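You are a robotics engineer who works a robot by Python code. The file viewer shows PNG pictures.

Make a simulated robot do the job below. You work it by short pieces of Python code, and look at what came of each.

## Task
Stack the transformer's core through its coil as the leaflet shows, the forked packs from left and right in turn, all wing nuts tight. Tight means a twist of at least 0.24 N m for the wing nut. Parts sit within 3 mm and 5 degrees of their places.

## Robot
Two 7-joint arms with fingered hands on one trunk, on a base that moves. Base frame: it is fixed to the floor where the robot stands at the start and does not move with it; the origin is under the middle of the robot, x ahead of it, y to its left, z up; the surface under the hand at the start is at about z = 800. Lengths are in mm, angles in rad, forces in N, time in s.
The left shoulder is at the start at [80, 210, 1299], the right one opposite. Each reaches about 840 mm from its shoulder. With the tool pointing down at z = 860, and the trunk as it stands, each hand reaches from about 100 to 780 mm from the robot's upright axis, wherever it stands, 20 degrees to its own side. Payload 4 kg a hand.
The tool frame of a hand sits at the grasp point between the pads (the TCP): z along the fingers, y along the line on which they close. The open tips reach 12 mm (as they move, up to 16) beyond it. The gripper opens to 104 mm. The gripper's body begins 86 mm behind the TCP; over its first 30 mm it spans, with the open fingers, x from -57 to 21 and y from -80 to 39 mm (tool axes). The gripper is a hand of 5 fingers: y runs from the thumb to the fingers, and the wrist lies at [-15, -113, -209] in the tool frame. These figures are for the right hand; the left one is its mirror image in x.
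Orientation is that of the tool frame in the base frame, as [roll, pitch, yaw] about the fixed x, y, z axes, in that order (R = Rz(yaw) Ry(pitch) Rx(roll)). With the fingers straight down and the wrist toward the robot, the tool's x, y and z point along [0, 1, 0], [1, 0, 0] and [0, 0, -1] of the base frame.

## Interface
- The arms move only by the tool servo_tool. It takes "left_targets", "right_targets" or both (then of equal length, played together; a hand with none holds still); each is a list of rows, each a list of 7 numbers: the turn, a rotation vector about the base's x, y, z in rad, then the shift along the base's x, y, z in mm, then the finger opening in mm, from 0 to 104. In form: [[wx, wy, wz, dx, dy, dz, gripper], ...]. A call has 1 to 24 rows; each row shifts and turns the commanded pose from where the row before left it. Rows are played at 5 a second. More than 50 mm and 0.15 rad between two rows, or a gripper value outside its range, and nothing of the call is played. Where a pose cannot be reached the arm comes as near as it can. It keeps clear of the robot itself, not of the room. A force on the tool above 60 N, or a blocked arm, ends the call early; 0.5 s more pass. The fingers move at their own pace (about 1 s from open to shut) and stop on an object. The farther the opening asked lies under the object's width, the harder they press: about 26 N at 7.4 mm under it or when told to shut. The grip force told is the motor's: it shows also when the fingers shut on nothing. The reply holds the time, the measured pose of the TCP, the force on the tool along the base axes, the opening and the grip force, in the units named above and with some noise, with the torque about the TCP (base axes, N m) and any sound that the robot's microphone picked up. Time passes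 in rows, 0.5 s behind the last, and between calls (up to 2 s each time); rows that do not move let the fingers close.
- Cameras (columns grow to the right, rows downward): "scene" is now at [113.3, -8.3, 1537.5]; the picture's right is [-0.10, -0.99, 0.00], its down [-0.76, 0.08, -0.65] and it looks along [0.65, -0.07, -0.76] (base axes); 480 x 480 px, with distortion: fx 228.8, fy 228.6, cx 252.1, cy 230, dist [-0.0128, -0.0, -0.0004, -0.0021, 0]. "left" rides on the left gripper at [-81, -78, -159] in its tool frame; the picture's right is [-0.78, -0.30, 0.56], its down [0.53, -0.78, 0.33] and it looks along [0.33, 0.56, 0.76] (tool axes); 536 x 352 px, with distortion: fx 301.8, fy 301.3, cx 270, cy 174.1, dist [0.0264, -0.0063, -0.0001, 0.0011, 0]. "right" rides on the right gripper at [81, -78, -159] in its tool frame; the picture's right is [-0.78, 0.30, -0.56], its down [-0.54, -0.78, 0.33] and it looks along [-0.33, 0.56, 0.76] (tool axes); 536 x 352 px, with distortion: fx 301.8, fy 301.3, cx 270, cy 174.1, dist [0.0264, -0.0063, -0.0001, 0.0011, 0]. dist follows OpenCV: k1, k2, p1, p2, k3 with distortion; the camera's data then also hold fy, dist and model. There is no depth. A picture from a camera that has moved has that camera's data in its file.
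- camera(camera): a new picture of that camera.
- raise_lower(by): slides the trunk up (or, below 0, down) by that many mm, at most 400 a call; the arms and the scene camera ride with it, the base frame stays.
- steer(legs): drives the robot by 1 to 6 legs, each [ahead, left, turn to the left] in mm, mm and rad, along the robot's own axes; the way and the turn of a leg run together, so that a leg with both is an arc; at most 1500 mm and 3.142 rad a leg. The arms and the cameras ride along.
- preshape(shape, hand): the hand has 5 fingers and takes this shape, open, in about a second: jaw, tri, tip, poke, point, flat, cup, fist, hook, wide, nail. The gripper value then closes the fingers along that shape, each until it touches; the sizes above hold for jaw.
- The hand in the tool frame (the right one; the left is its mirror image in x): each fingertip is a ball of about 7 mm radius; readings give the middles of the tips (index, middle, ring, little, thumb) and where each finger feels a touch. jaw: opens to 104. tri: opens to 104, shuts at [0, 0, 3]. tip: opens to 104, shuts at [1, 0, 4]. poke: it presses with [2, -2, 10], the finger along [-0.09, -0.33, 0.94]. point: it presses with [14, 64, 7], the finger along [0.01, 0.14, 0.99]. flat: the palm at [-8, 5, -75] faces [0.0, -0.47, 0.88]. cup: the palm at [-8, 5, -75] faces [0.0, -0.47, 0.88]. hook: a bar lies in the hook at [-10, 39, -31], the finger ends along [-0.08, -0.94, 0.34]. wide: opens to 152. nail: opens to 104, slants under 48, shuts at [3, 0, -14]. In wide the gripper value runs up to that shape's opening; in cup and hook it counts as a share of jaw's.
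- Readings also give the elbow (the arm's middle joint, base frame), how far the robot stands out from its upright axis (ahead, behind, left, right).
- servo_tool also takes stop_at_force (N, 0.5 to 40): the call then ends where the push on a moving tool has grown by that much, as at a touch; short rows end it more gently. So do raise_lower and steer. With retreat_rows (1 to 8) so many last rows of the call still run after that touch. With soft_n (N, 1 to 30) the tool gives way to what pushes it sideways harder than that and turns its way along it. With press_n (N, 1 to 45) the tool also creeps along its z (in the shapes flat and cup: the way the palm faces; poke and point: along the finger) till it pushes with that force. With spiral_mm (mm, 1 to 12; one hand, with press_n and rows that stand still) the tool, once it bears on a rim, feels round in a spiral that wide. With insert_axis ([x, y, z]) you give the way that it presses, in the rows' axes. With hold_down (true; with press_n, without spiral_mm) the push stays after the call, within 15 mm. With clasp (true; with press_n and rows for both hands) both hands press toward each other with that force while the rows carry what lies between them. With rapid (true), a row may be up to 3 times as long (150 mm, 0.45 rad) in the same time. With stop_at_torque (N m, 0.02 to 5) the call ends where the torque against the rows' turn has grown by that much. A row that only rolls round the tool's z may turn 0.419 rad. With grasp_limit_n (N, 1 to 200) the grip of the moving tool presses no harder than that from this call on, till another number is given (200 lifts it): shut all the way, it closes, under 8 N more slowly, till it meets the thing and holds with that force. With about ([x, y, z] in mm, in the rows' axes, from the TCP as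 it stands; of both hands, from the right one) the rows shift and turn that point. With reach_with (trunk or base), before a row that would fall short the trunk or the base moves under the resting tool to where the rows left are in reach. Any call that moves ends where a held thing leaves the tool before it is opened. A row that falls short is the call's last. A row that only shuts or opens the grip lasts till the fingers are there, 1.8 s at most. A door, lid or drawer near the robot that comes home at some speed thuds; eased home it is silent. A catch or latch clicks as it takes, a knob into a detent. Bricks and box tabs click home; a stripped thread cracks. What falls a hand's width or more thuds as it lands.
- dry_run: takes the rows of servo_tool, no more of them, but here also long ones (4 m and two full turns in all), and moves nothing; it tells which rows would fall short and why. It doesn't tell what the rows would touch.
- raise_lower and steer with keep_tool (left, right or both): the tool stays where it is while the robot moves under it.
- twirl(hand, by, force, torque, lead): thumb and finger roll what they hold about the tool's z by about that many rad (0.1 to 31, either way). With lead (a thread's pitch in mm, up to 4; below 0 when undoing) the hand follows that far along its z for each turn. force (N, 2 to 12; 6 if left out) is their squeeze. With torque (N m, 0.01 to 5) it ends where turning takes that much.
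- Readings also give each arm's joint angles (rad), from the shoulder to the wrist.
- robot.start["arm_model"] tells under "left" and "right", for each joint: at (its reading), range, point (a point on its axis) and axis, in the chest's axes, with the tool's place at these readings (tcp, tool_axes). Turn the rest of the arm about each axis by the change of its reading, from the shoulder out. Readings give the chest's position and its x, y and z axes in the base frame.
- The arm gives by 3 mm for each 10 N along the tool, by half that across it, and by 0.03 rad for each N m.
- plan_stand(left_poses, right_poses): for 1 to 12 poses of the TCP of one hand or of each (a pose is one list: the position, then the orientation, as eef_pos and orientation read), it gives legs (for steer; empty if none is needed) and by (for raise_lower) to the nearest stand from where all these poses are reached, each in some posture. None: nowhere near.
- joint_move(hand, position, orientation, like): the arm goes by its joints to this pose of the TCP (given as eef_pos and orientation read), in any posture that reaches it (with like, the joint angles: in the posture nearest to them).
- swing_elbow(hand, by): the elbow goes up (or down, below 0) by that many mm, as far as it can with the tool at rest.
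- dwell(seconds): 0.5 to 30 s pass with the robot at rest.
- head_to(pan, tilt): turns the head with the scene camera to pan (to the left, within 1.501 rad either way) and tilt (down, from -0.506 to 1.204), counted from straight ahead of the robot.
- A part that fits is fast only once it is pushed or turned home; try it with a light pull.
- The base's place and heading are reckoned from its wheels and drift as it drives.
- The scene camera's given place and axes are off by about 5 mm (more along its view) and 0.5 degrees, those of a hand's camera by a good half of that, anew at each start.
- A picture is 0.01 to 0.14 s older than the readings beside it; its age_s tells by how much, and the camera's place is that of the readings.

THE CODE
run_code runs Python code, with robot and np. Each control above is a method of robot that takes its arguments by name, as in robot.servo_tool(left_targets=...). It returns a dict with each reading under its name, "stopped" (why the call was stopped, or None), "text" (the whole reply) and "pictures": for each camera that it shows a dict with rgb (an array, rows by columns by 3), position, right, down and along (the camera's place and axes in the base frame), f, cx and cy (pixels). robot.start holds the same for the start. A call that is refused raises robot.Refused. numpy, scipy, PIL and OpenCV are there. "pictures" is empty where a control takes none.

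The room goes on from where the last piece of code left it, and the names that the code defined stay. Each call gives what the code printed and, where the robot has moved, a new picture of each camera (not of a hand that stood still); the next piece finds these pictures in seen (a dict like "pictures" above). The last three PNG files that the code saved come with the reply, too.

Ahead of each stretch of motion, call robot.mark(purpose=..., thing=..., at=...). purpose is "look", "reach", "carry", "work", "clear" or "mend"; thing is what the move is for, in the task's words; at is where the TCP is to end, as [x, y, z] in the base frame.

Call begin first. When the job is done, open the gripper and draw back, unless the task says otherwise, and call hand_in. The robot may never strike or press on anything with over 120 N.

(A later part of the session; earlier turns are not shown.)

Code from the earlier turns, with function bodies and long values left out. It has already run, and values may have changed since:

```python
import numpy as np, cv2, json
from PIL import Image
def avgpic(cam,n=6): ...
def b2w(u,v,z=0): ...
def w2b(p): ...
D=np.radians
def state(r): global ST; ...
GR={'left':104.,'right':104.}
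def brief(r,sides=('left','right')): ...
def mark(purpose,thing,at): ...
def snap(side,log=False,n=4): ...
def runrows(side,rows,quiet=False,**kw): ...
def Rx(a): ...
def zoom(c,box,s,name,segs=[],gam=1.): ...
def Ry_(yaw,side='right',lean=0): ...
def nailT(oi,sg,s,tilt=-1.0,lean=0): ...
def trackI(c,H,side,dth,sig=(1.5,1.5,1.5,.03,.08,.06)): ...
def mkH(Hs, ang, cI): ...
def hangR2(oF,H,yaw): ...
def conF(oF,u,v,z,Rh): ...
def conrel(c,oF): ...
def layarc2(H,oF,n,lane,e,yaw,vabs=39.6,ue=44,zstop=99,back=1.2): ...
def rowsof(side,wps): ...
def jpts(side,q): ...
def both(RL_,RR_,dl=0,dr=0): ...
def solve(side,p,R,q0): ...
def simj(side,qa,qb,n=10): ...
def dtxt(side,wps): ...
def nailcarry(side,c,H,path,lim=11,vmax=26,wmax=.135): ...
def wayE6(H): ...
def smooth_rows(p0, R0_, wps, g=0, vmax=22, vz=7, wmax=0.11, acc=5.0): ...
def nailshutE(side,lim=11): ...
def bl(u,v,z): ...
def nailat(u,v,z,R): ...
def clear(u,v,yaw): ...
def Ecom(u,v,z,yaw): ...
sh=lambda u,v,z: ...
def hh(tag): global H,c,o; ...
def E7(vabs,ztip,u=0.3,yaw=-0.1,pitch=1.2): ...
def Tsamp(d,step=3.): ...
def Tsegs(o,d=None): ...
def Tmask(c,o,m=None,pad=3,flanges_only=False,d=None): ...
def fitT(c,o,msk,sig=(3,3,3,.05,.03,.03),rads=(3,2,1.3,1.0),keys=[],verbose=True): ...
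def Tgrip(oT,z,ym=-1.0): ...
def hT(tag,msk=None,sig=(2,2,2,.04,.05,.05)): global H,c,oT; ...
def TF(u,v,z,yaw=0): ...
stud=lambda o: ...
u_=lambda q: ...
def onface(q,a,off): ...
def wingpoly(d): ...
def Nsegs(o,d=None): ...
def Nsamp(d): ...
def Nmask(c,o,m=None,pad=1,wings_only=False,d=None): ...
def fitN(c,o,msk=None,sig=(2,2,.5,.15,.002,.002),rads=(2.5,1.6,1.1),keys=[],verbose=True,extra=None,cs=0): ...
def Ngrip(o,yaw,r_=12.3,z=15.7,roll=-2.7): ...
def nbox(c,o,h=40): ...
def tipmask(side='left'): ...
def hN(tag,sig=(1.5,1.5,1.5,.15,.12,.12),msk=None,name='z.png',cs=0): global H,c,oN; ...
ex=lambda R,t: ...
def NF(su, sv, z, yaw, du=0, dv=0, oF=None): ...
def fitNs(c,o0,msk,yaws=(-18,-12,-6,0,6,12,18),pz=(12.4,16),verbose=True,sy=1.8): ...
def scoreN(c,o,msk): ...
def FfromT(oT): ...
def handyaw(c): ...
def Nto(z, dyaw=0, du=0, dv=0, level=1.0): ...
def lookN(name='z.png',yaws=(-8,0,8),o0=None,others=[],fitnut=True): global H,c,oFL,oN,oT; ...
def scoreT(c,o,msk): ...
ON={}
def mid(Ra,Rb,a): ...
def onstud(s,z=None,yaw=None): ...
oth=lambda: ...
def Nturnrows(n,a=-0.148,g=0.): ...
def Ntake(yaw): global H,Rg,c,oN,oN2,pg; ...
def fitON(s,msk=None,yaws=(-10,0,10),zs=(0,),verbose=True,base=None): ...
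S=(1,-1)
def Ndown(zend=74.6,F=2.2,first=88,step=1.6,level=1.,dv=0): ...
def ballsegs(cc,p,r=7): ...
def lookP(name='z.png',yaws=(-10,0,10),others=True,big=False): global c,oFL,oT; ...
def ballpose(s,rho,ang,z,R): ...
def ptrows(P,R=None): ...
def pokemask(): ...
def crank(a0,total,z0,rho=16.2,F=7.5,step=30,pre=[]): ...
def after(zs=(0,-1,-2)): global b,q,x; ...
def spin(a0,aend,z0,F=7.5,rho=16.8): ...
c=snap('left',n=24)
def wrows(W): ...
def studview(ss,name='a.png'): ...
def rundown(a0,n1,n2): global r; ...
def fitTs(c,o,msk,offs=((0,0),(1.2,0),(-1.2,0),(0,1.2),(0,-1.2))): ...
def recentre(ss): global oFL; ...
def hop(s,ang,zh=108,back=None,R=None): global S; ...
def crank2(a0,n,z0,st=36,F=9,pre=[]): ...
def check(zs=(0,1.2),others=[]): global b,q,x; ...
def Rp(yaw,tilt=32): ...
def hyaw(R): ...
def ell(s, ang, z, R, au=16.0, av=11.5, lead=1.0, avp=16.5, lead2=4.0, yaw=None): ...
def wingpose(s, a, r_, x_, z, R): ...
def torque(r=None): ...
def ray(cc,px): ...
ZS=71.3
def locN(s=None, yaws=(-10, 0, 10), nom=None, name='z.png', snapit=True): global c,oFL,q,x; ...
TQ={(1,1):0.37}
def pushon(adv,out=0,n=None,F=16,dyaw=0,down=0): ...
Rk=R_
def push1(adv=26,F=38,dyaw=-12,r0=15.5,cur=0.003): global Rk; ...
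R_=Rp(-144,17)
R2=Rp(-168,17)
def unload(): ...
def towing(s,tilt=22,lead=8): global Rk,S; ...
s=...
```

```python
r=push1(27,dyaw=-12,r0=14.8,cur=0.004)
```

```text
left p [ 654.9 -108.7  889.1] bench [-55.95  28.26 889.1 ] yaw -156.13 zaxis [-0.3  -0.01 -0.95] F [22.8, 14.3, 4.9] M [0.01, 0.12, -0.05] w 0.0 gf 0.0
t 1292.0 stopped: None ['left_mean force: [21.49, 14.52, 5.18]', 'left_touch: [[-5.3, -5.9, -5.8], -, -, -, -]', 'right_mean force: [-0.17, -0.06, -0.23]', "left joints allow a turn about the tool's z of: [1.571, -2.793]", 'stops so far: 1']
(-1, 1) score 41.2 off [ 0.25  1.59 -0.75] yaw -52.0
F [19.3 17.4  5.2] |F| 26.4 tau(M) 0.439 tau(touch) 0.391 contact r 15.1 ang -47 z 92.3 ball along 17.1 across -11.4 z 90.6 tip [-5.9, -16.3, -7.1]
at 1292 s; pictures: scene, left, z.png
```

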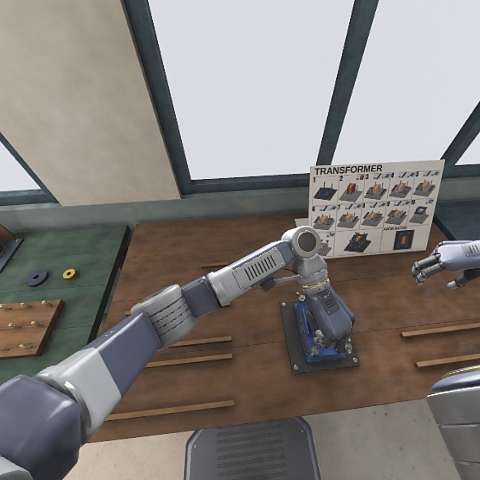

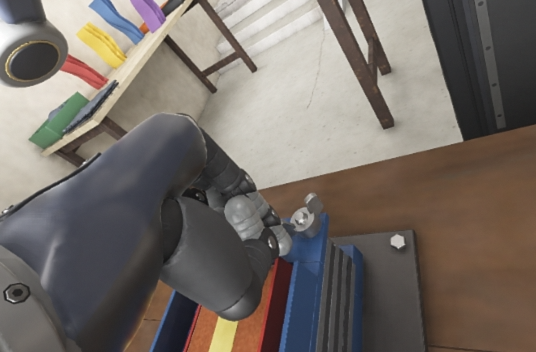

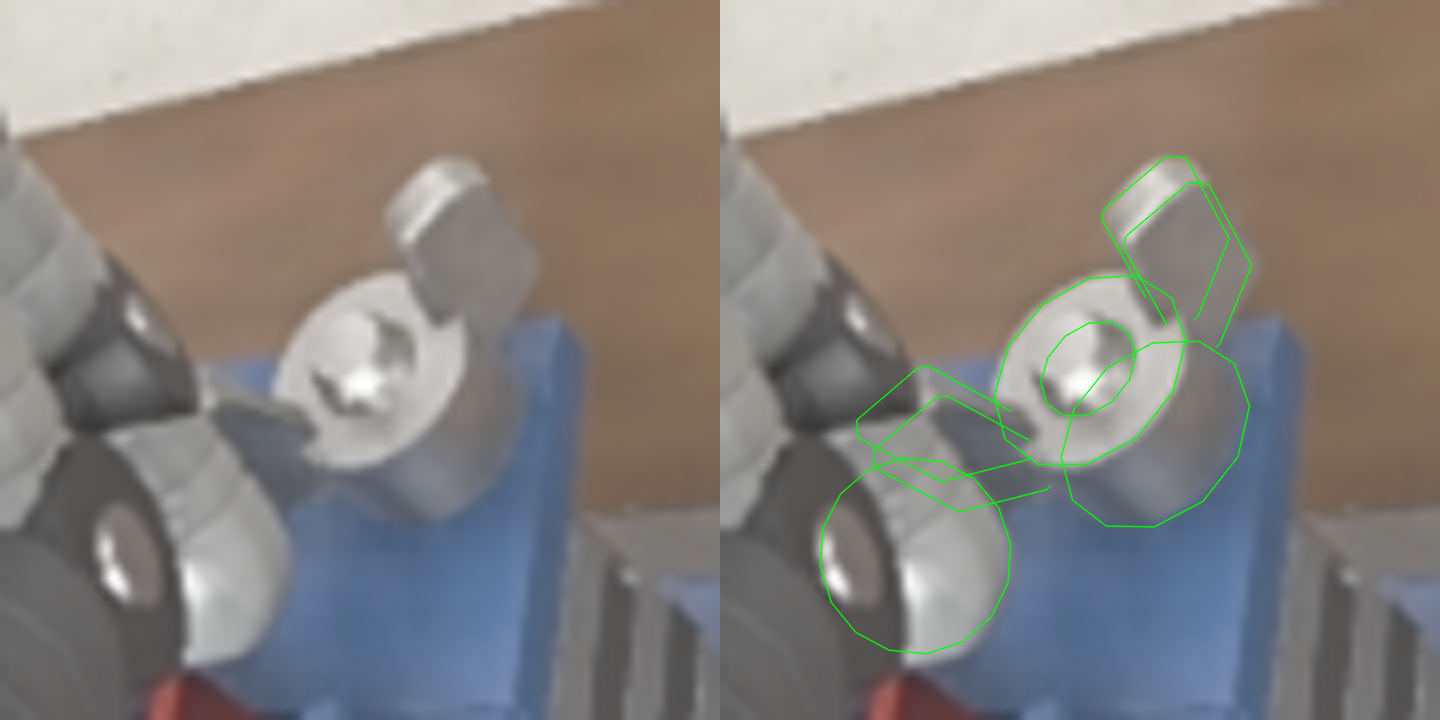

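```python
TQ[(-1,1)]=0.41; ON[(1,-1)][1]=47.
r=towing((1,-1),tilt=24,lead=10)
locN(); torque()
for s in ON:
    if s!=S: fitON(s,pokemask(),yaws=(-6,0,6))
```

```text
every row is in reach
 [[-53.0, 30.0, 888.0], [-42.0, 39.0, 888.0], [-42.0, 39.0, 900.0], [-42.0, 39.0, 911.0], [-35.0, 36.0, 911.0], [-27.0, 33.0, 911.0], [-20.0, 29.0, 911.0], [-12.0, 26.0, 910.0], [-4.0, 23.0, 910.0], [3.0, 20.0, 910.0], [11.0, 17.0, 910.0], [19.0, 13.0, 909.0], [27.0, 10.0, 909.0], [34.0, 7.0, 909.0], [42.0, 4.0, 908.0], [50.0, 1.0, 908.0], [58.0, -3.0, 908.0], [65.0, -6.0, 908.0]]
left p [ 767.4 -158.9  906.5] bench [ 62.79  -4.57 906.5 ] yaw -53.1 zaxis [ 0.14 -0.39 -0.91] F [0.2, 0.2, -0.1] M [-0.02, 0.0, -0.02] w 0.0 gf 0.1
t 1295.9 stopped: None ["left joints allow a turn about the tool's z of: [3.665, -3.316]", 'stops so far: 1']
(1, -1) score 38.7 off [1.18 0.91 0.18] yaw 47.6
F [ 0.2  0.2 -0.1] |F| 0.3 tau(M) -0.024 ball along 13.7 across -14.9 z 101.9 tip [-2.8, -0.5, 3.0]
(1, 1) score 38.2 off [ 0.02 -0.11 71.34] yaw 48.2
(-1, 1) score 0.0 off [-0.   0.  71.3] yaw -58.0
(-1, -1) score 23.8 off [ 0.02  0.06 70.83] yaw -19.4
at 1296 s; pictures: scene, left, z.png
```

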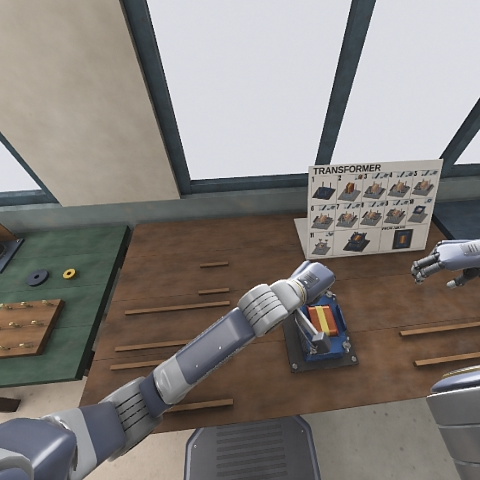

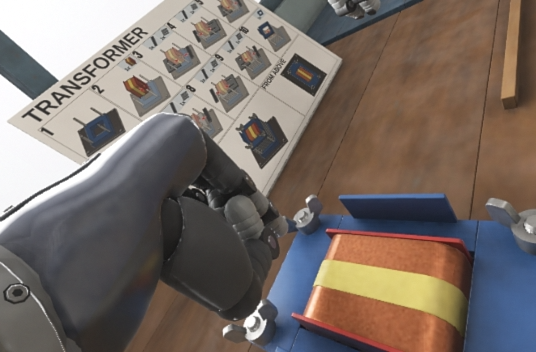

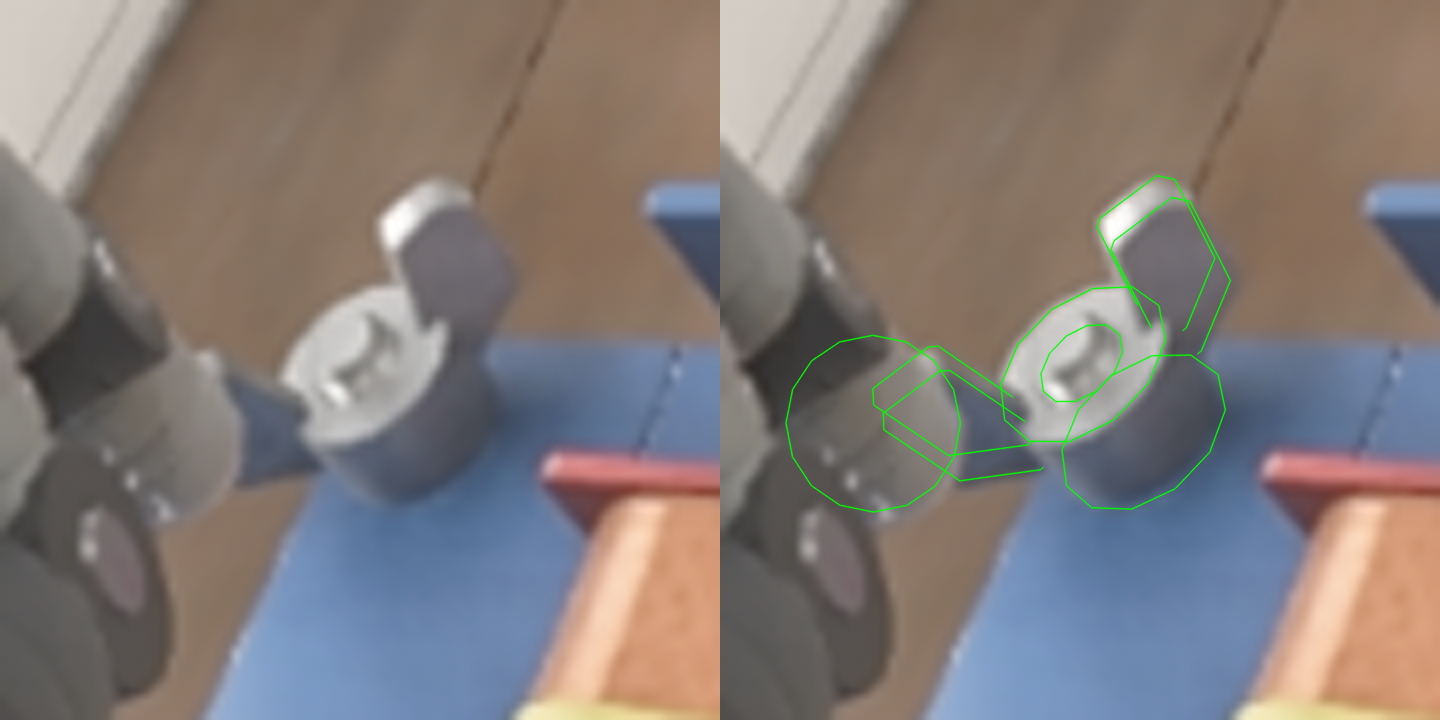

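```python
r=push1(26,dyaw=-10,r0=15.,cur=0.004)
```

```text
left p [ 782.1 -177.3  890.3] bench [ 80.07 -20.57 890.3 ] yaw -63.3 zaxis [ 0.05 -0.41 -0.91] F [-11.8, 23.4, 1.1] M [-0.03, -0.02, -0.06] w 0.0 gf 0.0
t 1300.1 stopped: None ['left_mean force: [-12.03, 22.87, 1.66]', 'left_touch: [[-3.6, -3.3, -1.5], -, -, -, -]', 'right_mean force: [-0.19, 0.06, -0.13]', "left joints allow a turn about the tool's z of: [2.967, -3.316]", 'stops so far: 1']
(1, -1) score 39.6 off [ 0.11 -0.74  0.33] yaw 35.6
F [-15.1  21.    1.7] |F| 25.9 tau(M) 0.454 tau(touch) 0.402 contact r 15.6 ang 38 z 90.3 ball along 16.8 across -8.2 z 86.3 tip [-3.6, -11.8, -0.9]
at 1300 s; pictures: scene, right, left, z.png
```

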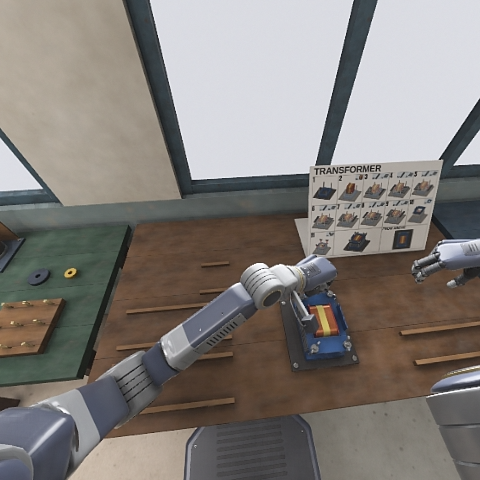

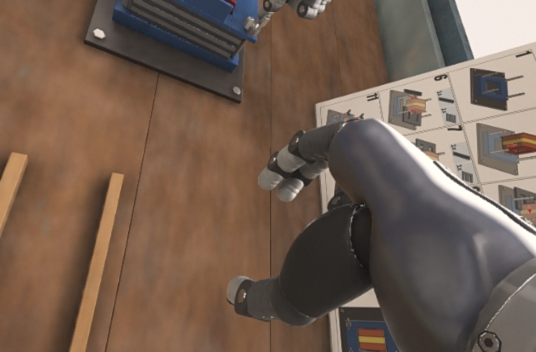

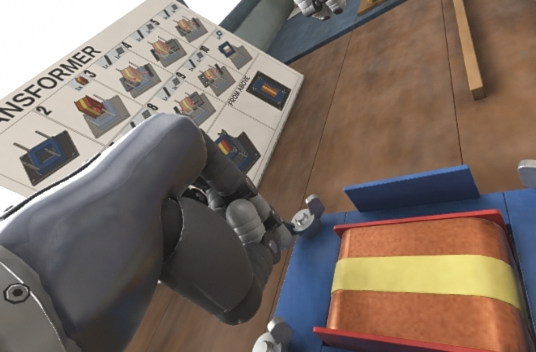

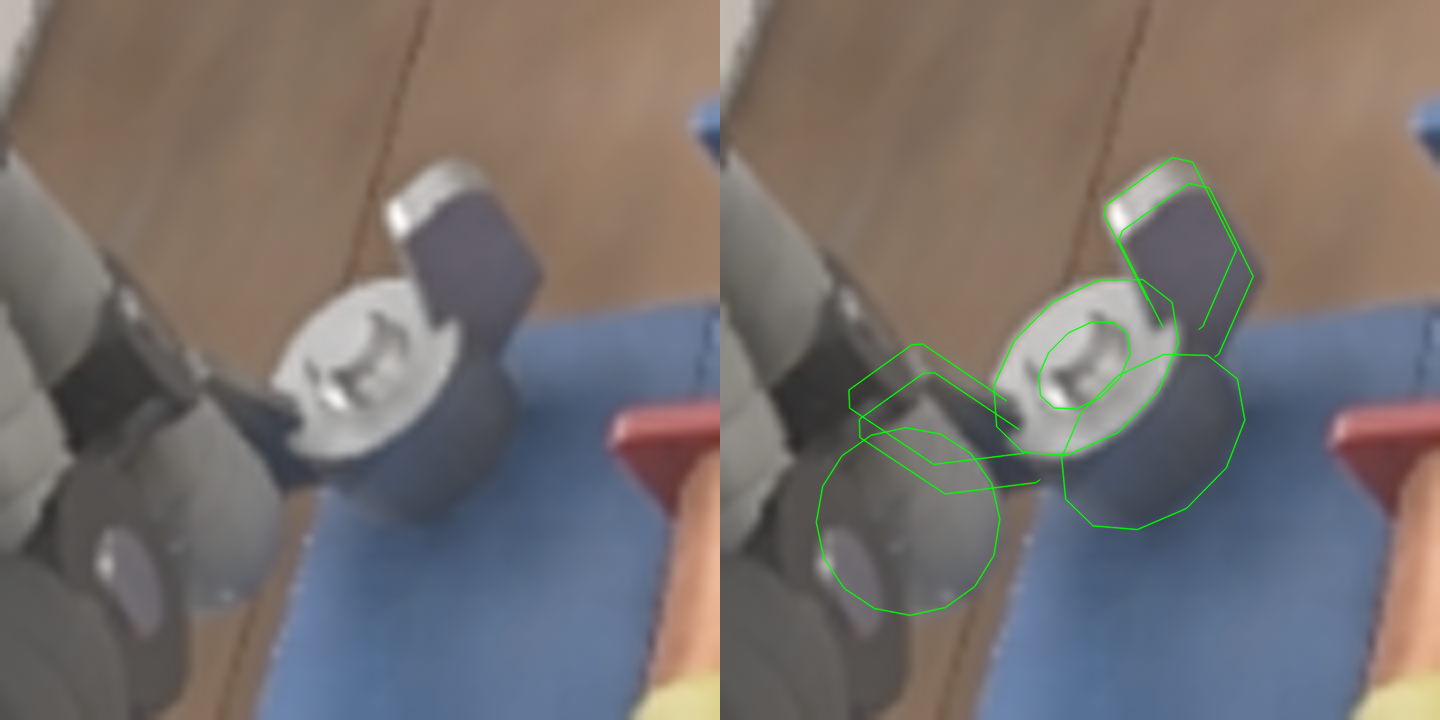

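```python
TQ[(1,-1)]=0.42; ON[(1,1)][1]=48.2
r=towing((1,1),tilt=24,lead=10)
locN(); a_before=ON[S][1]; torque()
for s in ON:
    if s!=S: fitON(s,pokemask(),yaws=(-6,0,6))
if not r['stopped'] and abs(a_before-48.2)<4:
    r=push1(18,dyaw=0,r0=15.,cur=0.001)
    print('turned by',a_before-ON[S][1])
```

```text
every row is in reach
 [[80.0, -20.0, 891.0], [73.0, -11.0, 891.0], [73.0, -11.0, 895.0], [73.0, -10.0, 902.0], [72.0, -0.0, 909.0], [70.0, 18.0, 911.0], [67.0, 43.0, 910.0], [65.0, 60.0, 909.0], [64.0, 68.0, 909.0]]
left p [780.6 -86.4 906.7] bench [ 65.01  69.09 906.7 ] yaw -51.67 zaxis [ 0.15 -0.39 -0.91] F [-0.7, 0.3, 0.0] M [-0.02, -0.01, 0.02] w 0.0 gf 0.1
t 1302.4 stopped: None ["left joints allow a turn about the tool's z of: [4.014, -1.745]", 'stops so far: 1']
(1, 1) score 41.1 off [ 0.38  0.4  -0.2 ] yaw 48.7
F [-0.7  0.2  0. ] |F| 0.8 tau(M) 0.039 ball along 16.3 across -12.2 z 103.3 tip [-1.9, 0.9, 3.2]
(-1, 1) score 17.6 off [-0.24  0.04 70.46] yaw -49.6
(-1, -1) score 11.2 off [-0.31  0.06 70.37] yaw -22.1
(1, -1) score 46.8 off [-0.18 -0.08 71.25] yaw 35.7
left p [789.2 -98.9 891.3] bench [ 75.38  58.02 891.3 ] yaw -52.19 zaxis [ 0.13 -0.38 -0.92] F [-11.6, 18.0, 2.4] M [-0.02, -0.02, -0.05] w 0.0 gf 0.0
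t 1306.0 stopped: None ['left_mean force: [-10.3, 15.95, 1.27]', 'left_touch: [[-3.1, -2.0, -3.0], -, -, -, -]', 'right_mean force: [0.02, -0.02, 0.2]', "left joints allow a turn about the tool's z of: [3.665, -3.84]", 'stops so far: 1']
(1, 1) score 39.5 off [ 0.24 -0.62  0.15] yaw 47.7
F [-12.4  14.4   1.3] |F| 19.0 tau(M) 0.305 tau(touch) 0.275 contact r 14.8 ang 52 z 92.1 ball along 15.2 across -8.3 z 87.9 tip [-3.8, -10.1, -1.9]
turned by 0.9999718769525643
at 1306 s; pictures: scene, left, z.png
```

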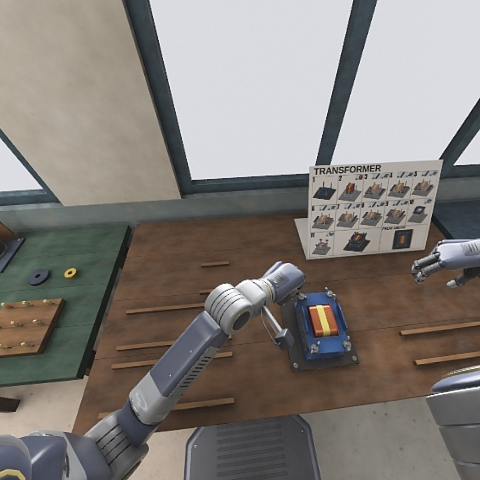

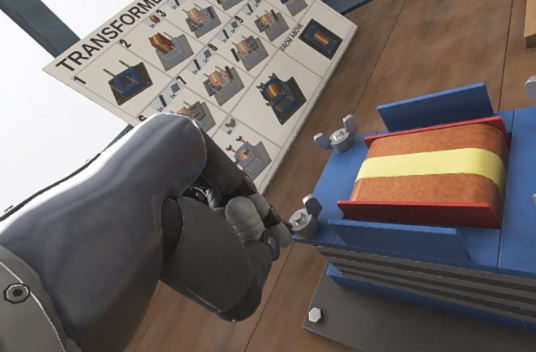

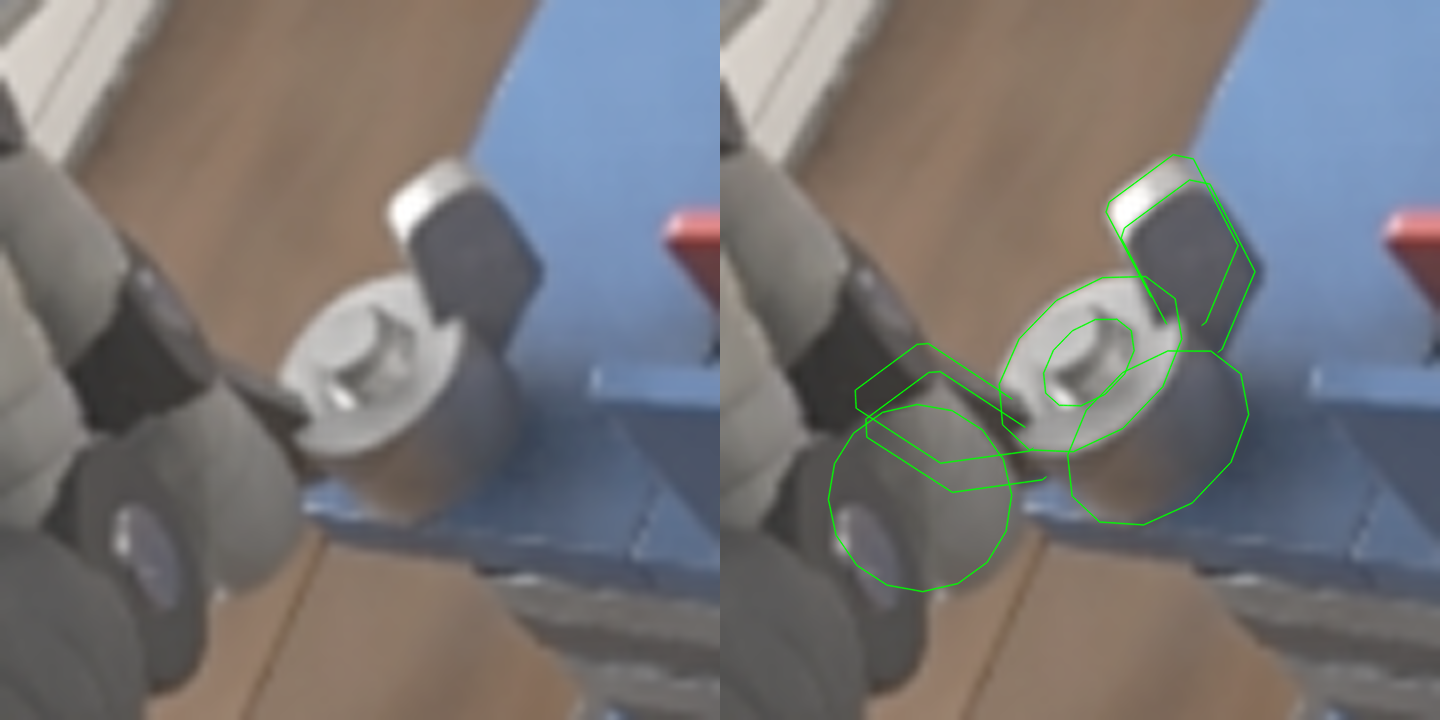

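```python
p0=c['hp']; R0=c['hR']; rows,p1,give=unload()
Re=Ry_(-70,'left')@Rx(D(-24)); pe=b2w(110,190,985); pa=p1+[0,0,32]
rows+=smooth_rows(p1,R0,[(pa,R0),(pe,Re)],0.,vmax=30,vz=16,acc=10.,wmax=.12)
t=robot.dry_run(left_targets=rows)['text']; print(t[:22],len(rows))
if t.startswith('every'):
    mark('clear','wing nut',pe)
    r=runrows('left',rows)
    r=state(robot.preshape(shape='jaw',hand='left')); GR['left']=104; brief(r)
    c=snap('left',n=16); Image.fromarray(c['rgb'].astype(np.uint8)).resize((1340,880),Image.BICUBIC).save('l.png')
    sc=avgpic('scene',16); Image.fromarray(sc['rgb'].astype(np.uint8)[270:385,265:380]).resize((920,920),Image.BICUBIC).save('s.png')
    cr=snap('right',n=16); zoom(cr,(70,0,290,110),6,'r.png',[],gam=.7)
```

```text
every row is in reach
 11
left p [843.9  27.9 982.3] bench [110.51 191.57 982.3 ] yaw -69.75 zaxis [ 0.08 -0.41 -0.91] F [0.2, 0.5, 0.1] M [-0.02, 0.0, -0.03] w 0.0 gf 0.0
t 1308.7 stopped: None ["left joints allow a turn about the tool's z of: [3.142, -1.745]", 'stops so far: 1']
left p [843.9  27.9 981.9] bench [110.51 191.57 981.9 ] yaw -69.75 zaxis [ 0.08 -0.41 -0.91] F [-0.2, 0.0, 0.7] M [0.02, 0.01, 0.02] w 97.9 gf 0.1
right p [ 711.8 -429.4  933.6] bench [  48.24 -280.34  933.6 ] yaw 69.86 zaxis [-0.  0. -1.] F [0.7, -0.1, -1.0] M [-0.01, -0.02, -0.02] w 60.0 gf 0.2
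t 1309.6 stopped: None ['stops so far: 1']
at 1310 s; pictures: scene, right, left, l.png, s.png, r.png
```

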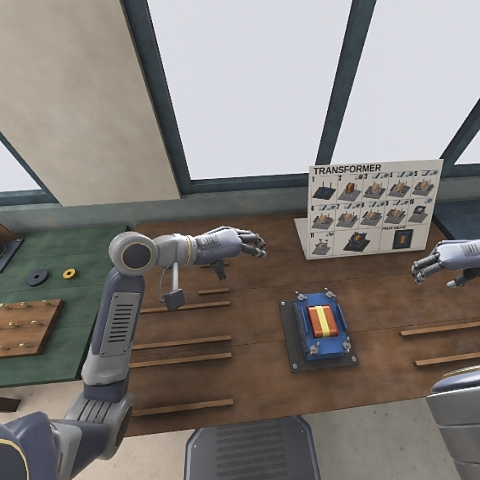

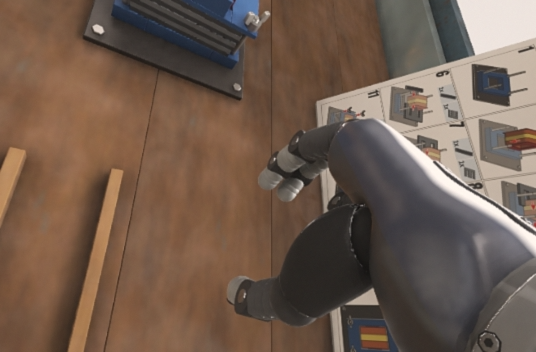

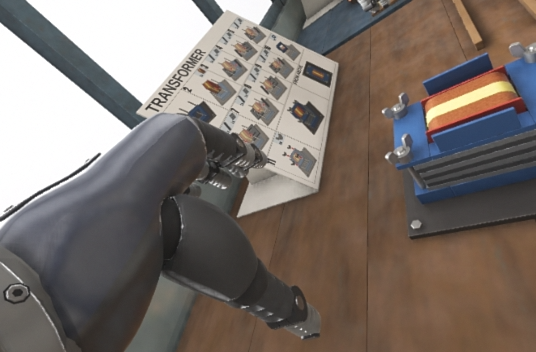

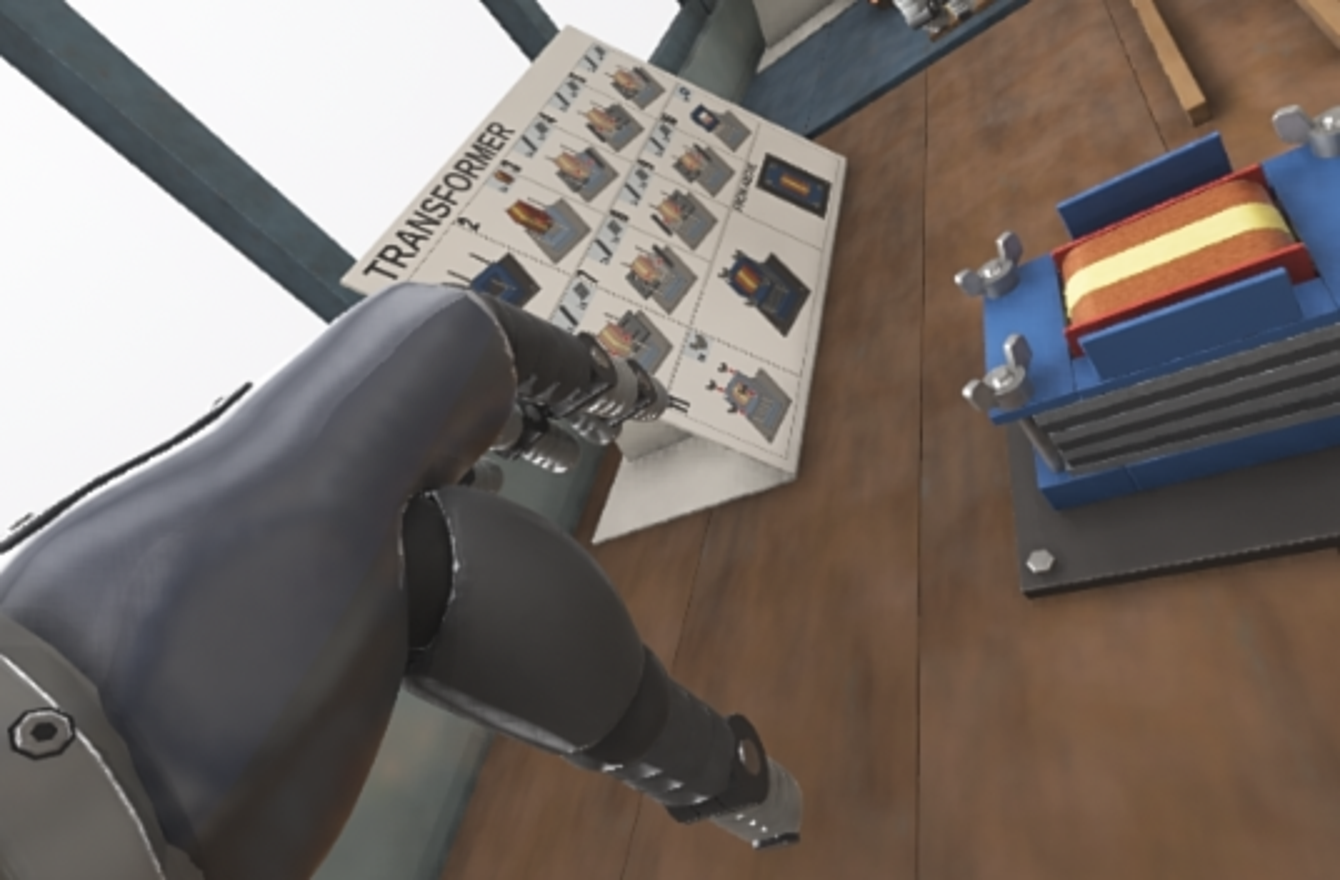

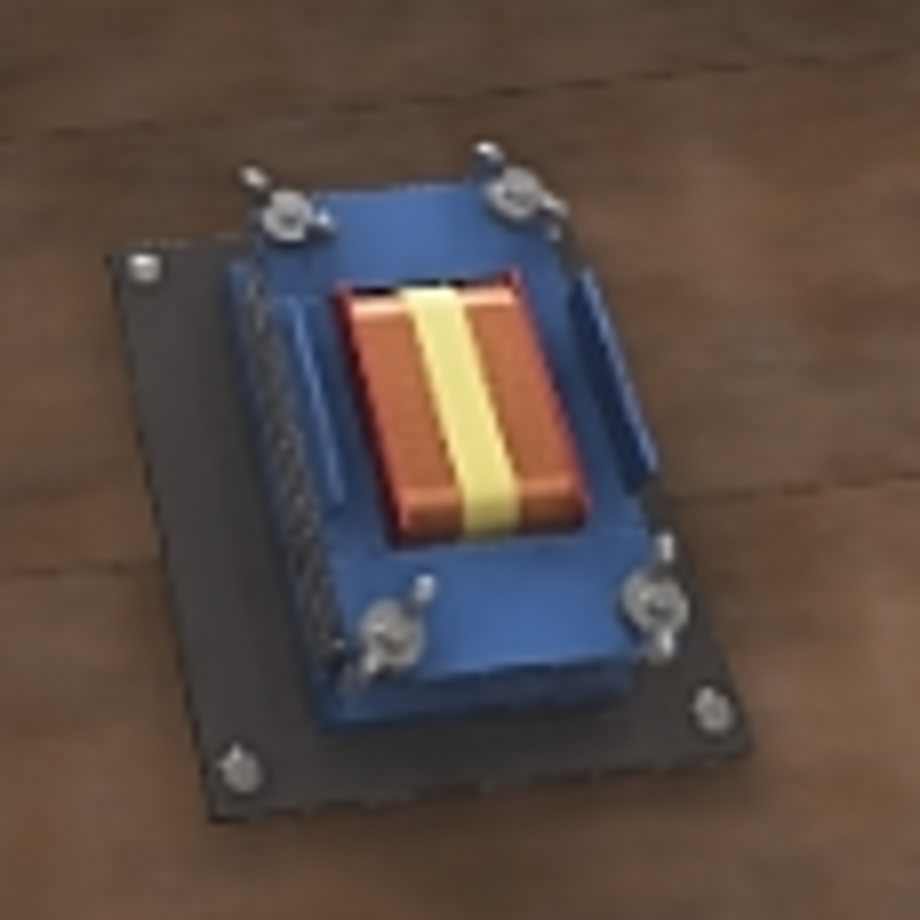

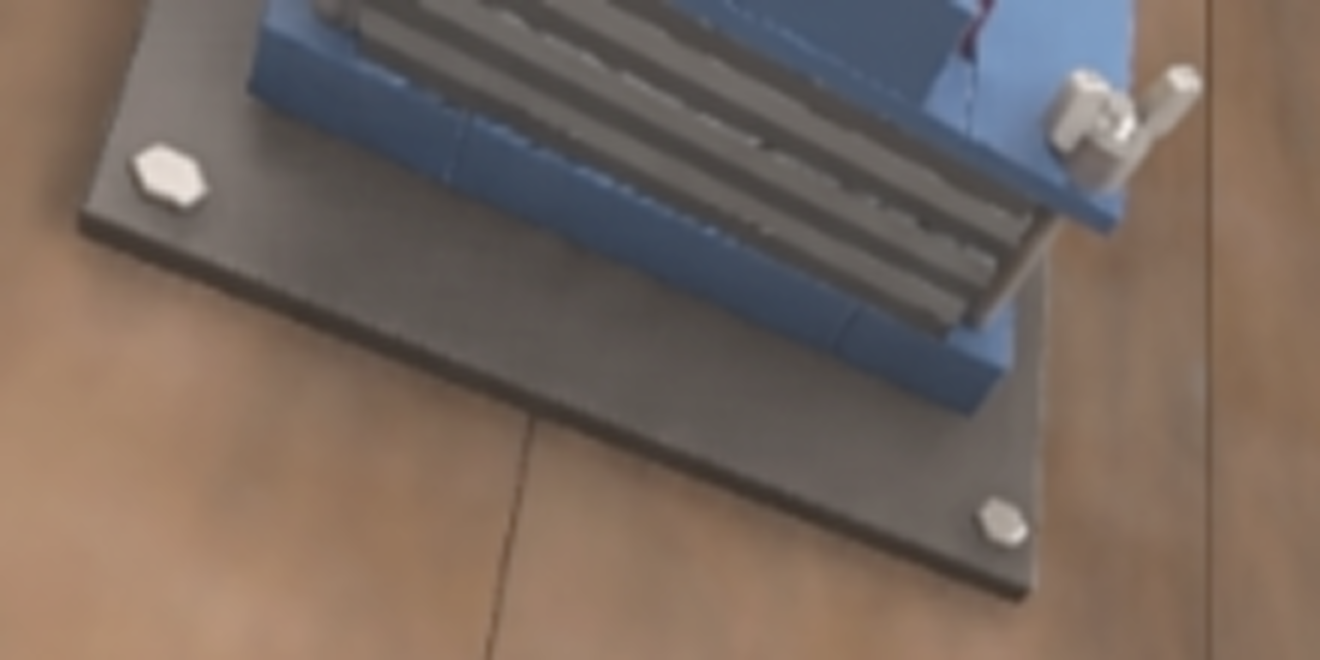

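Request:
hand_in()

```text
Handed in.
```

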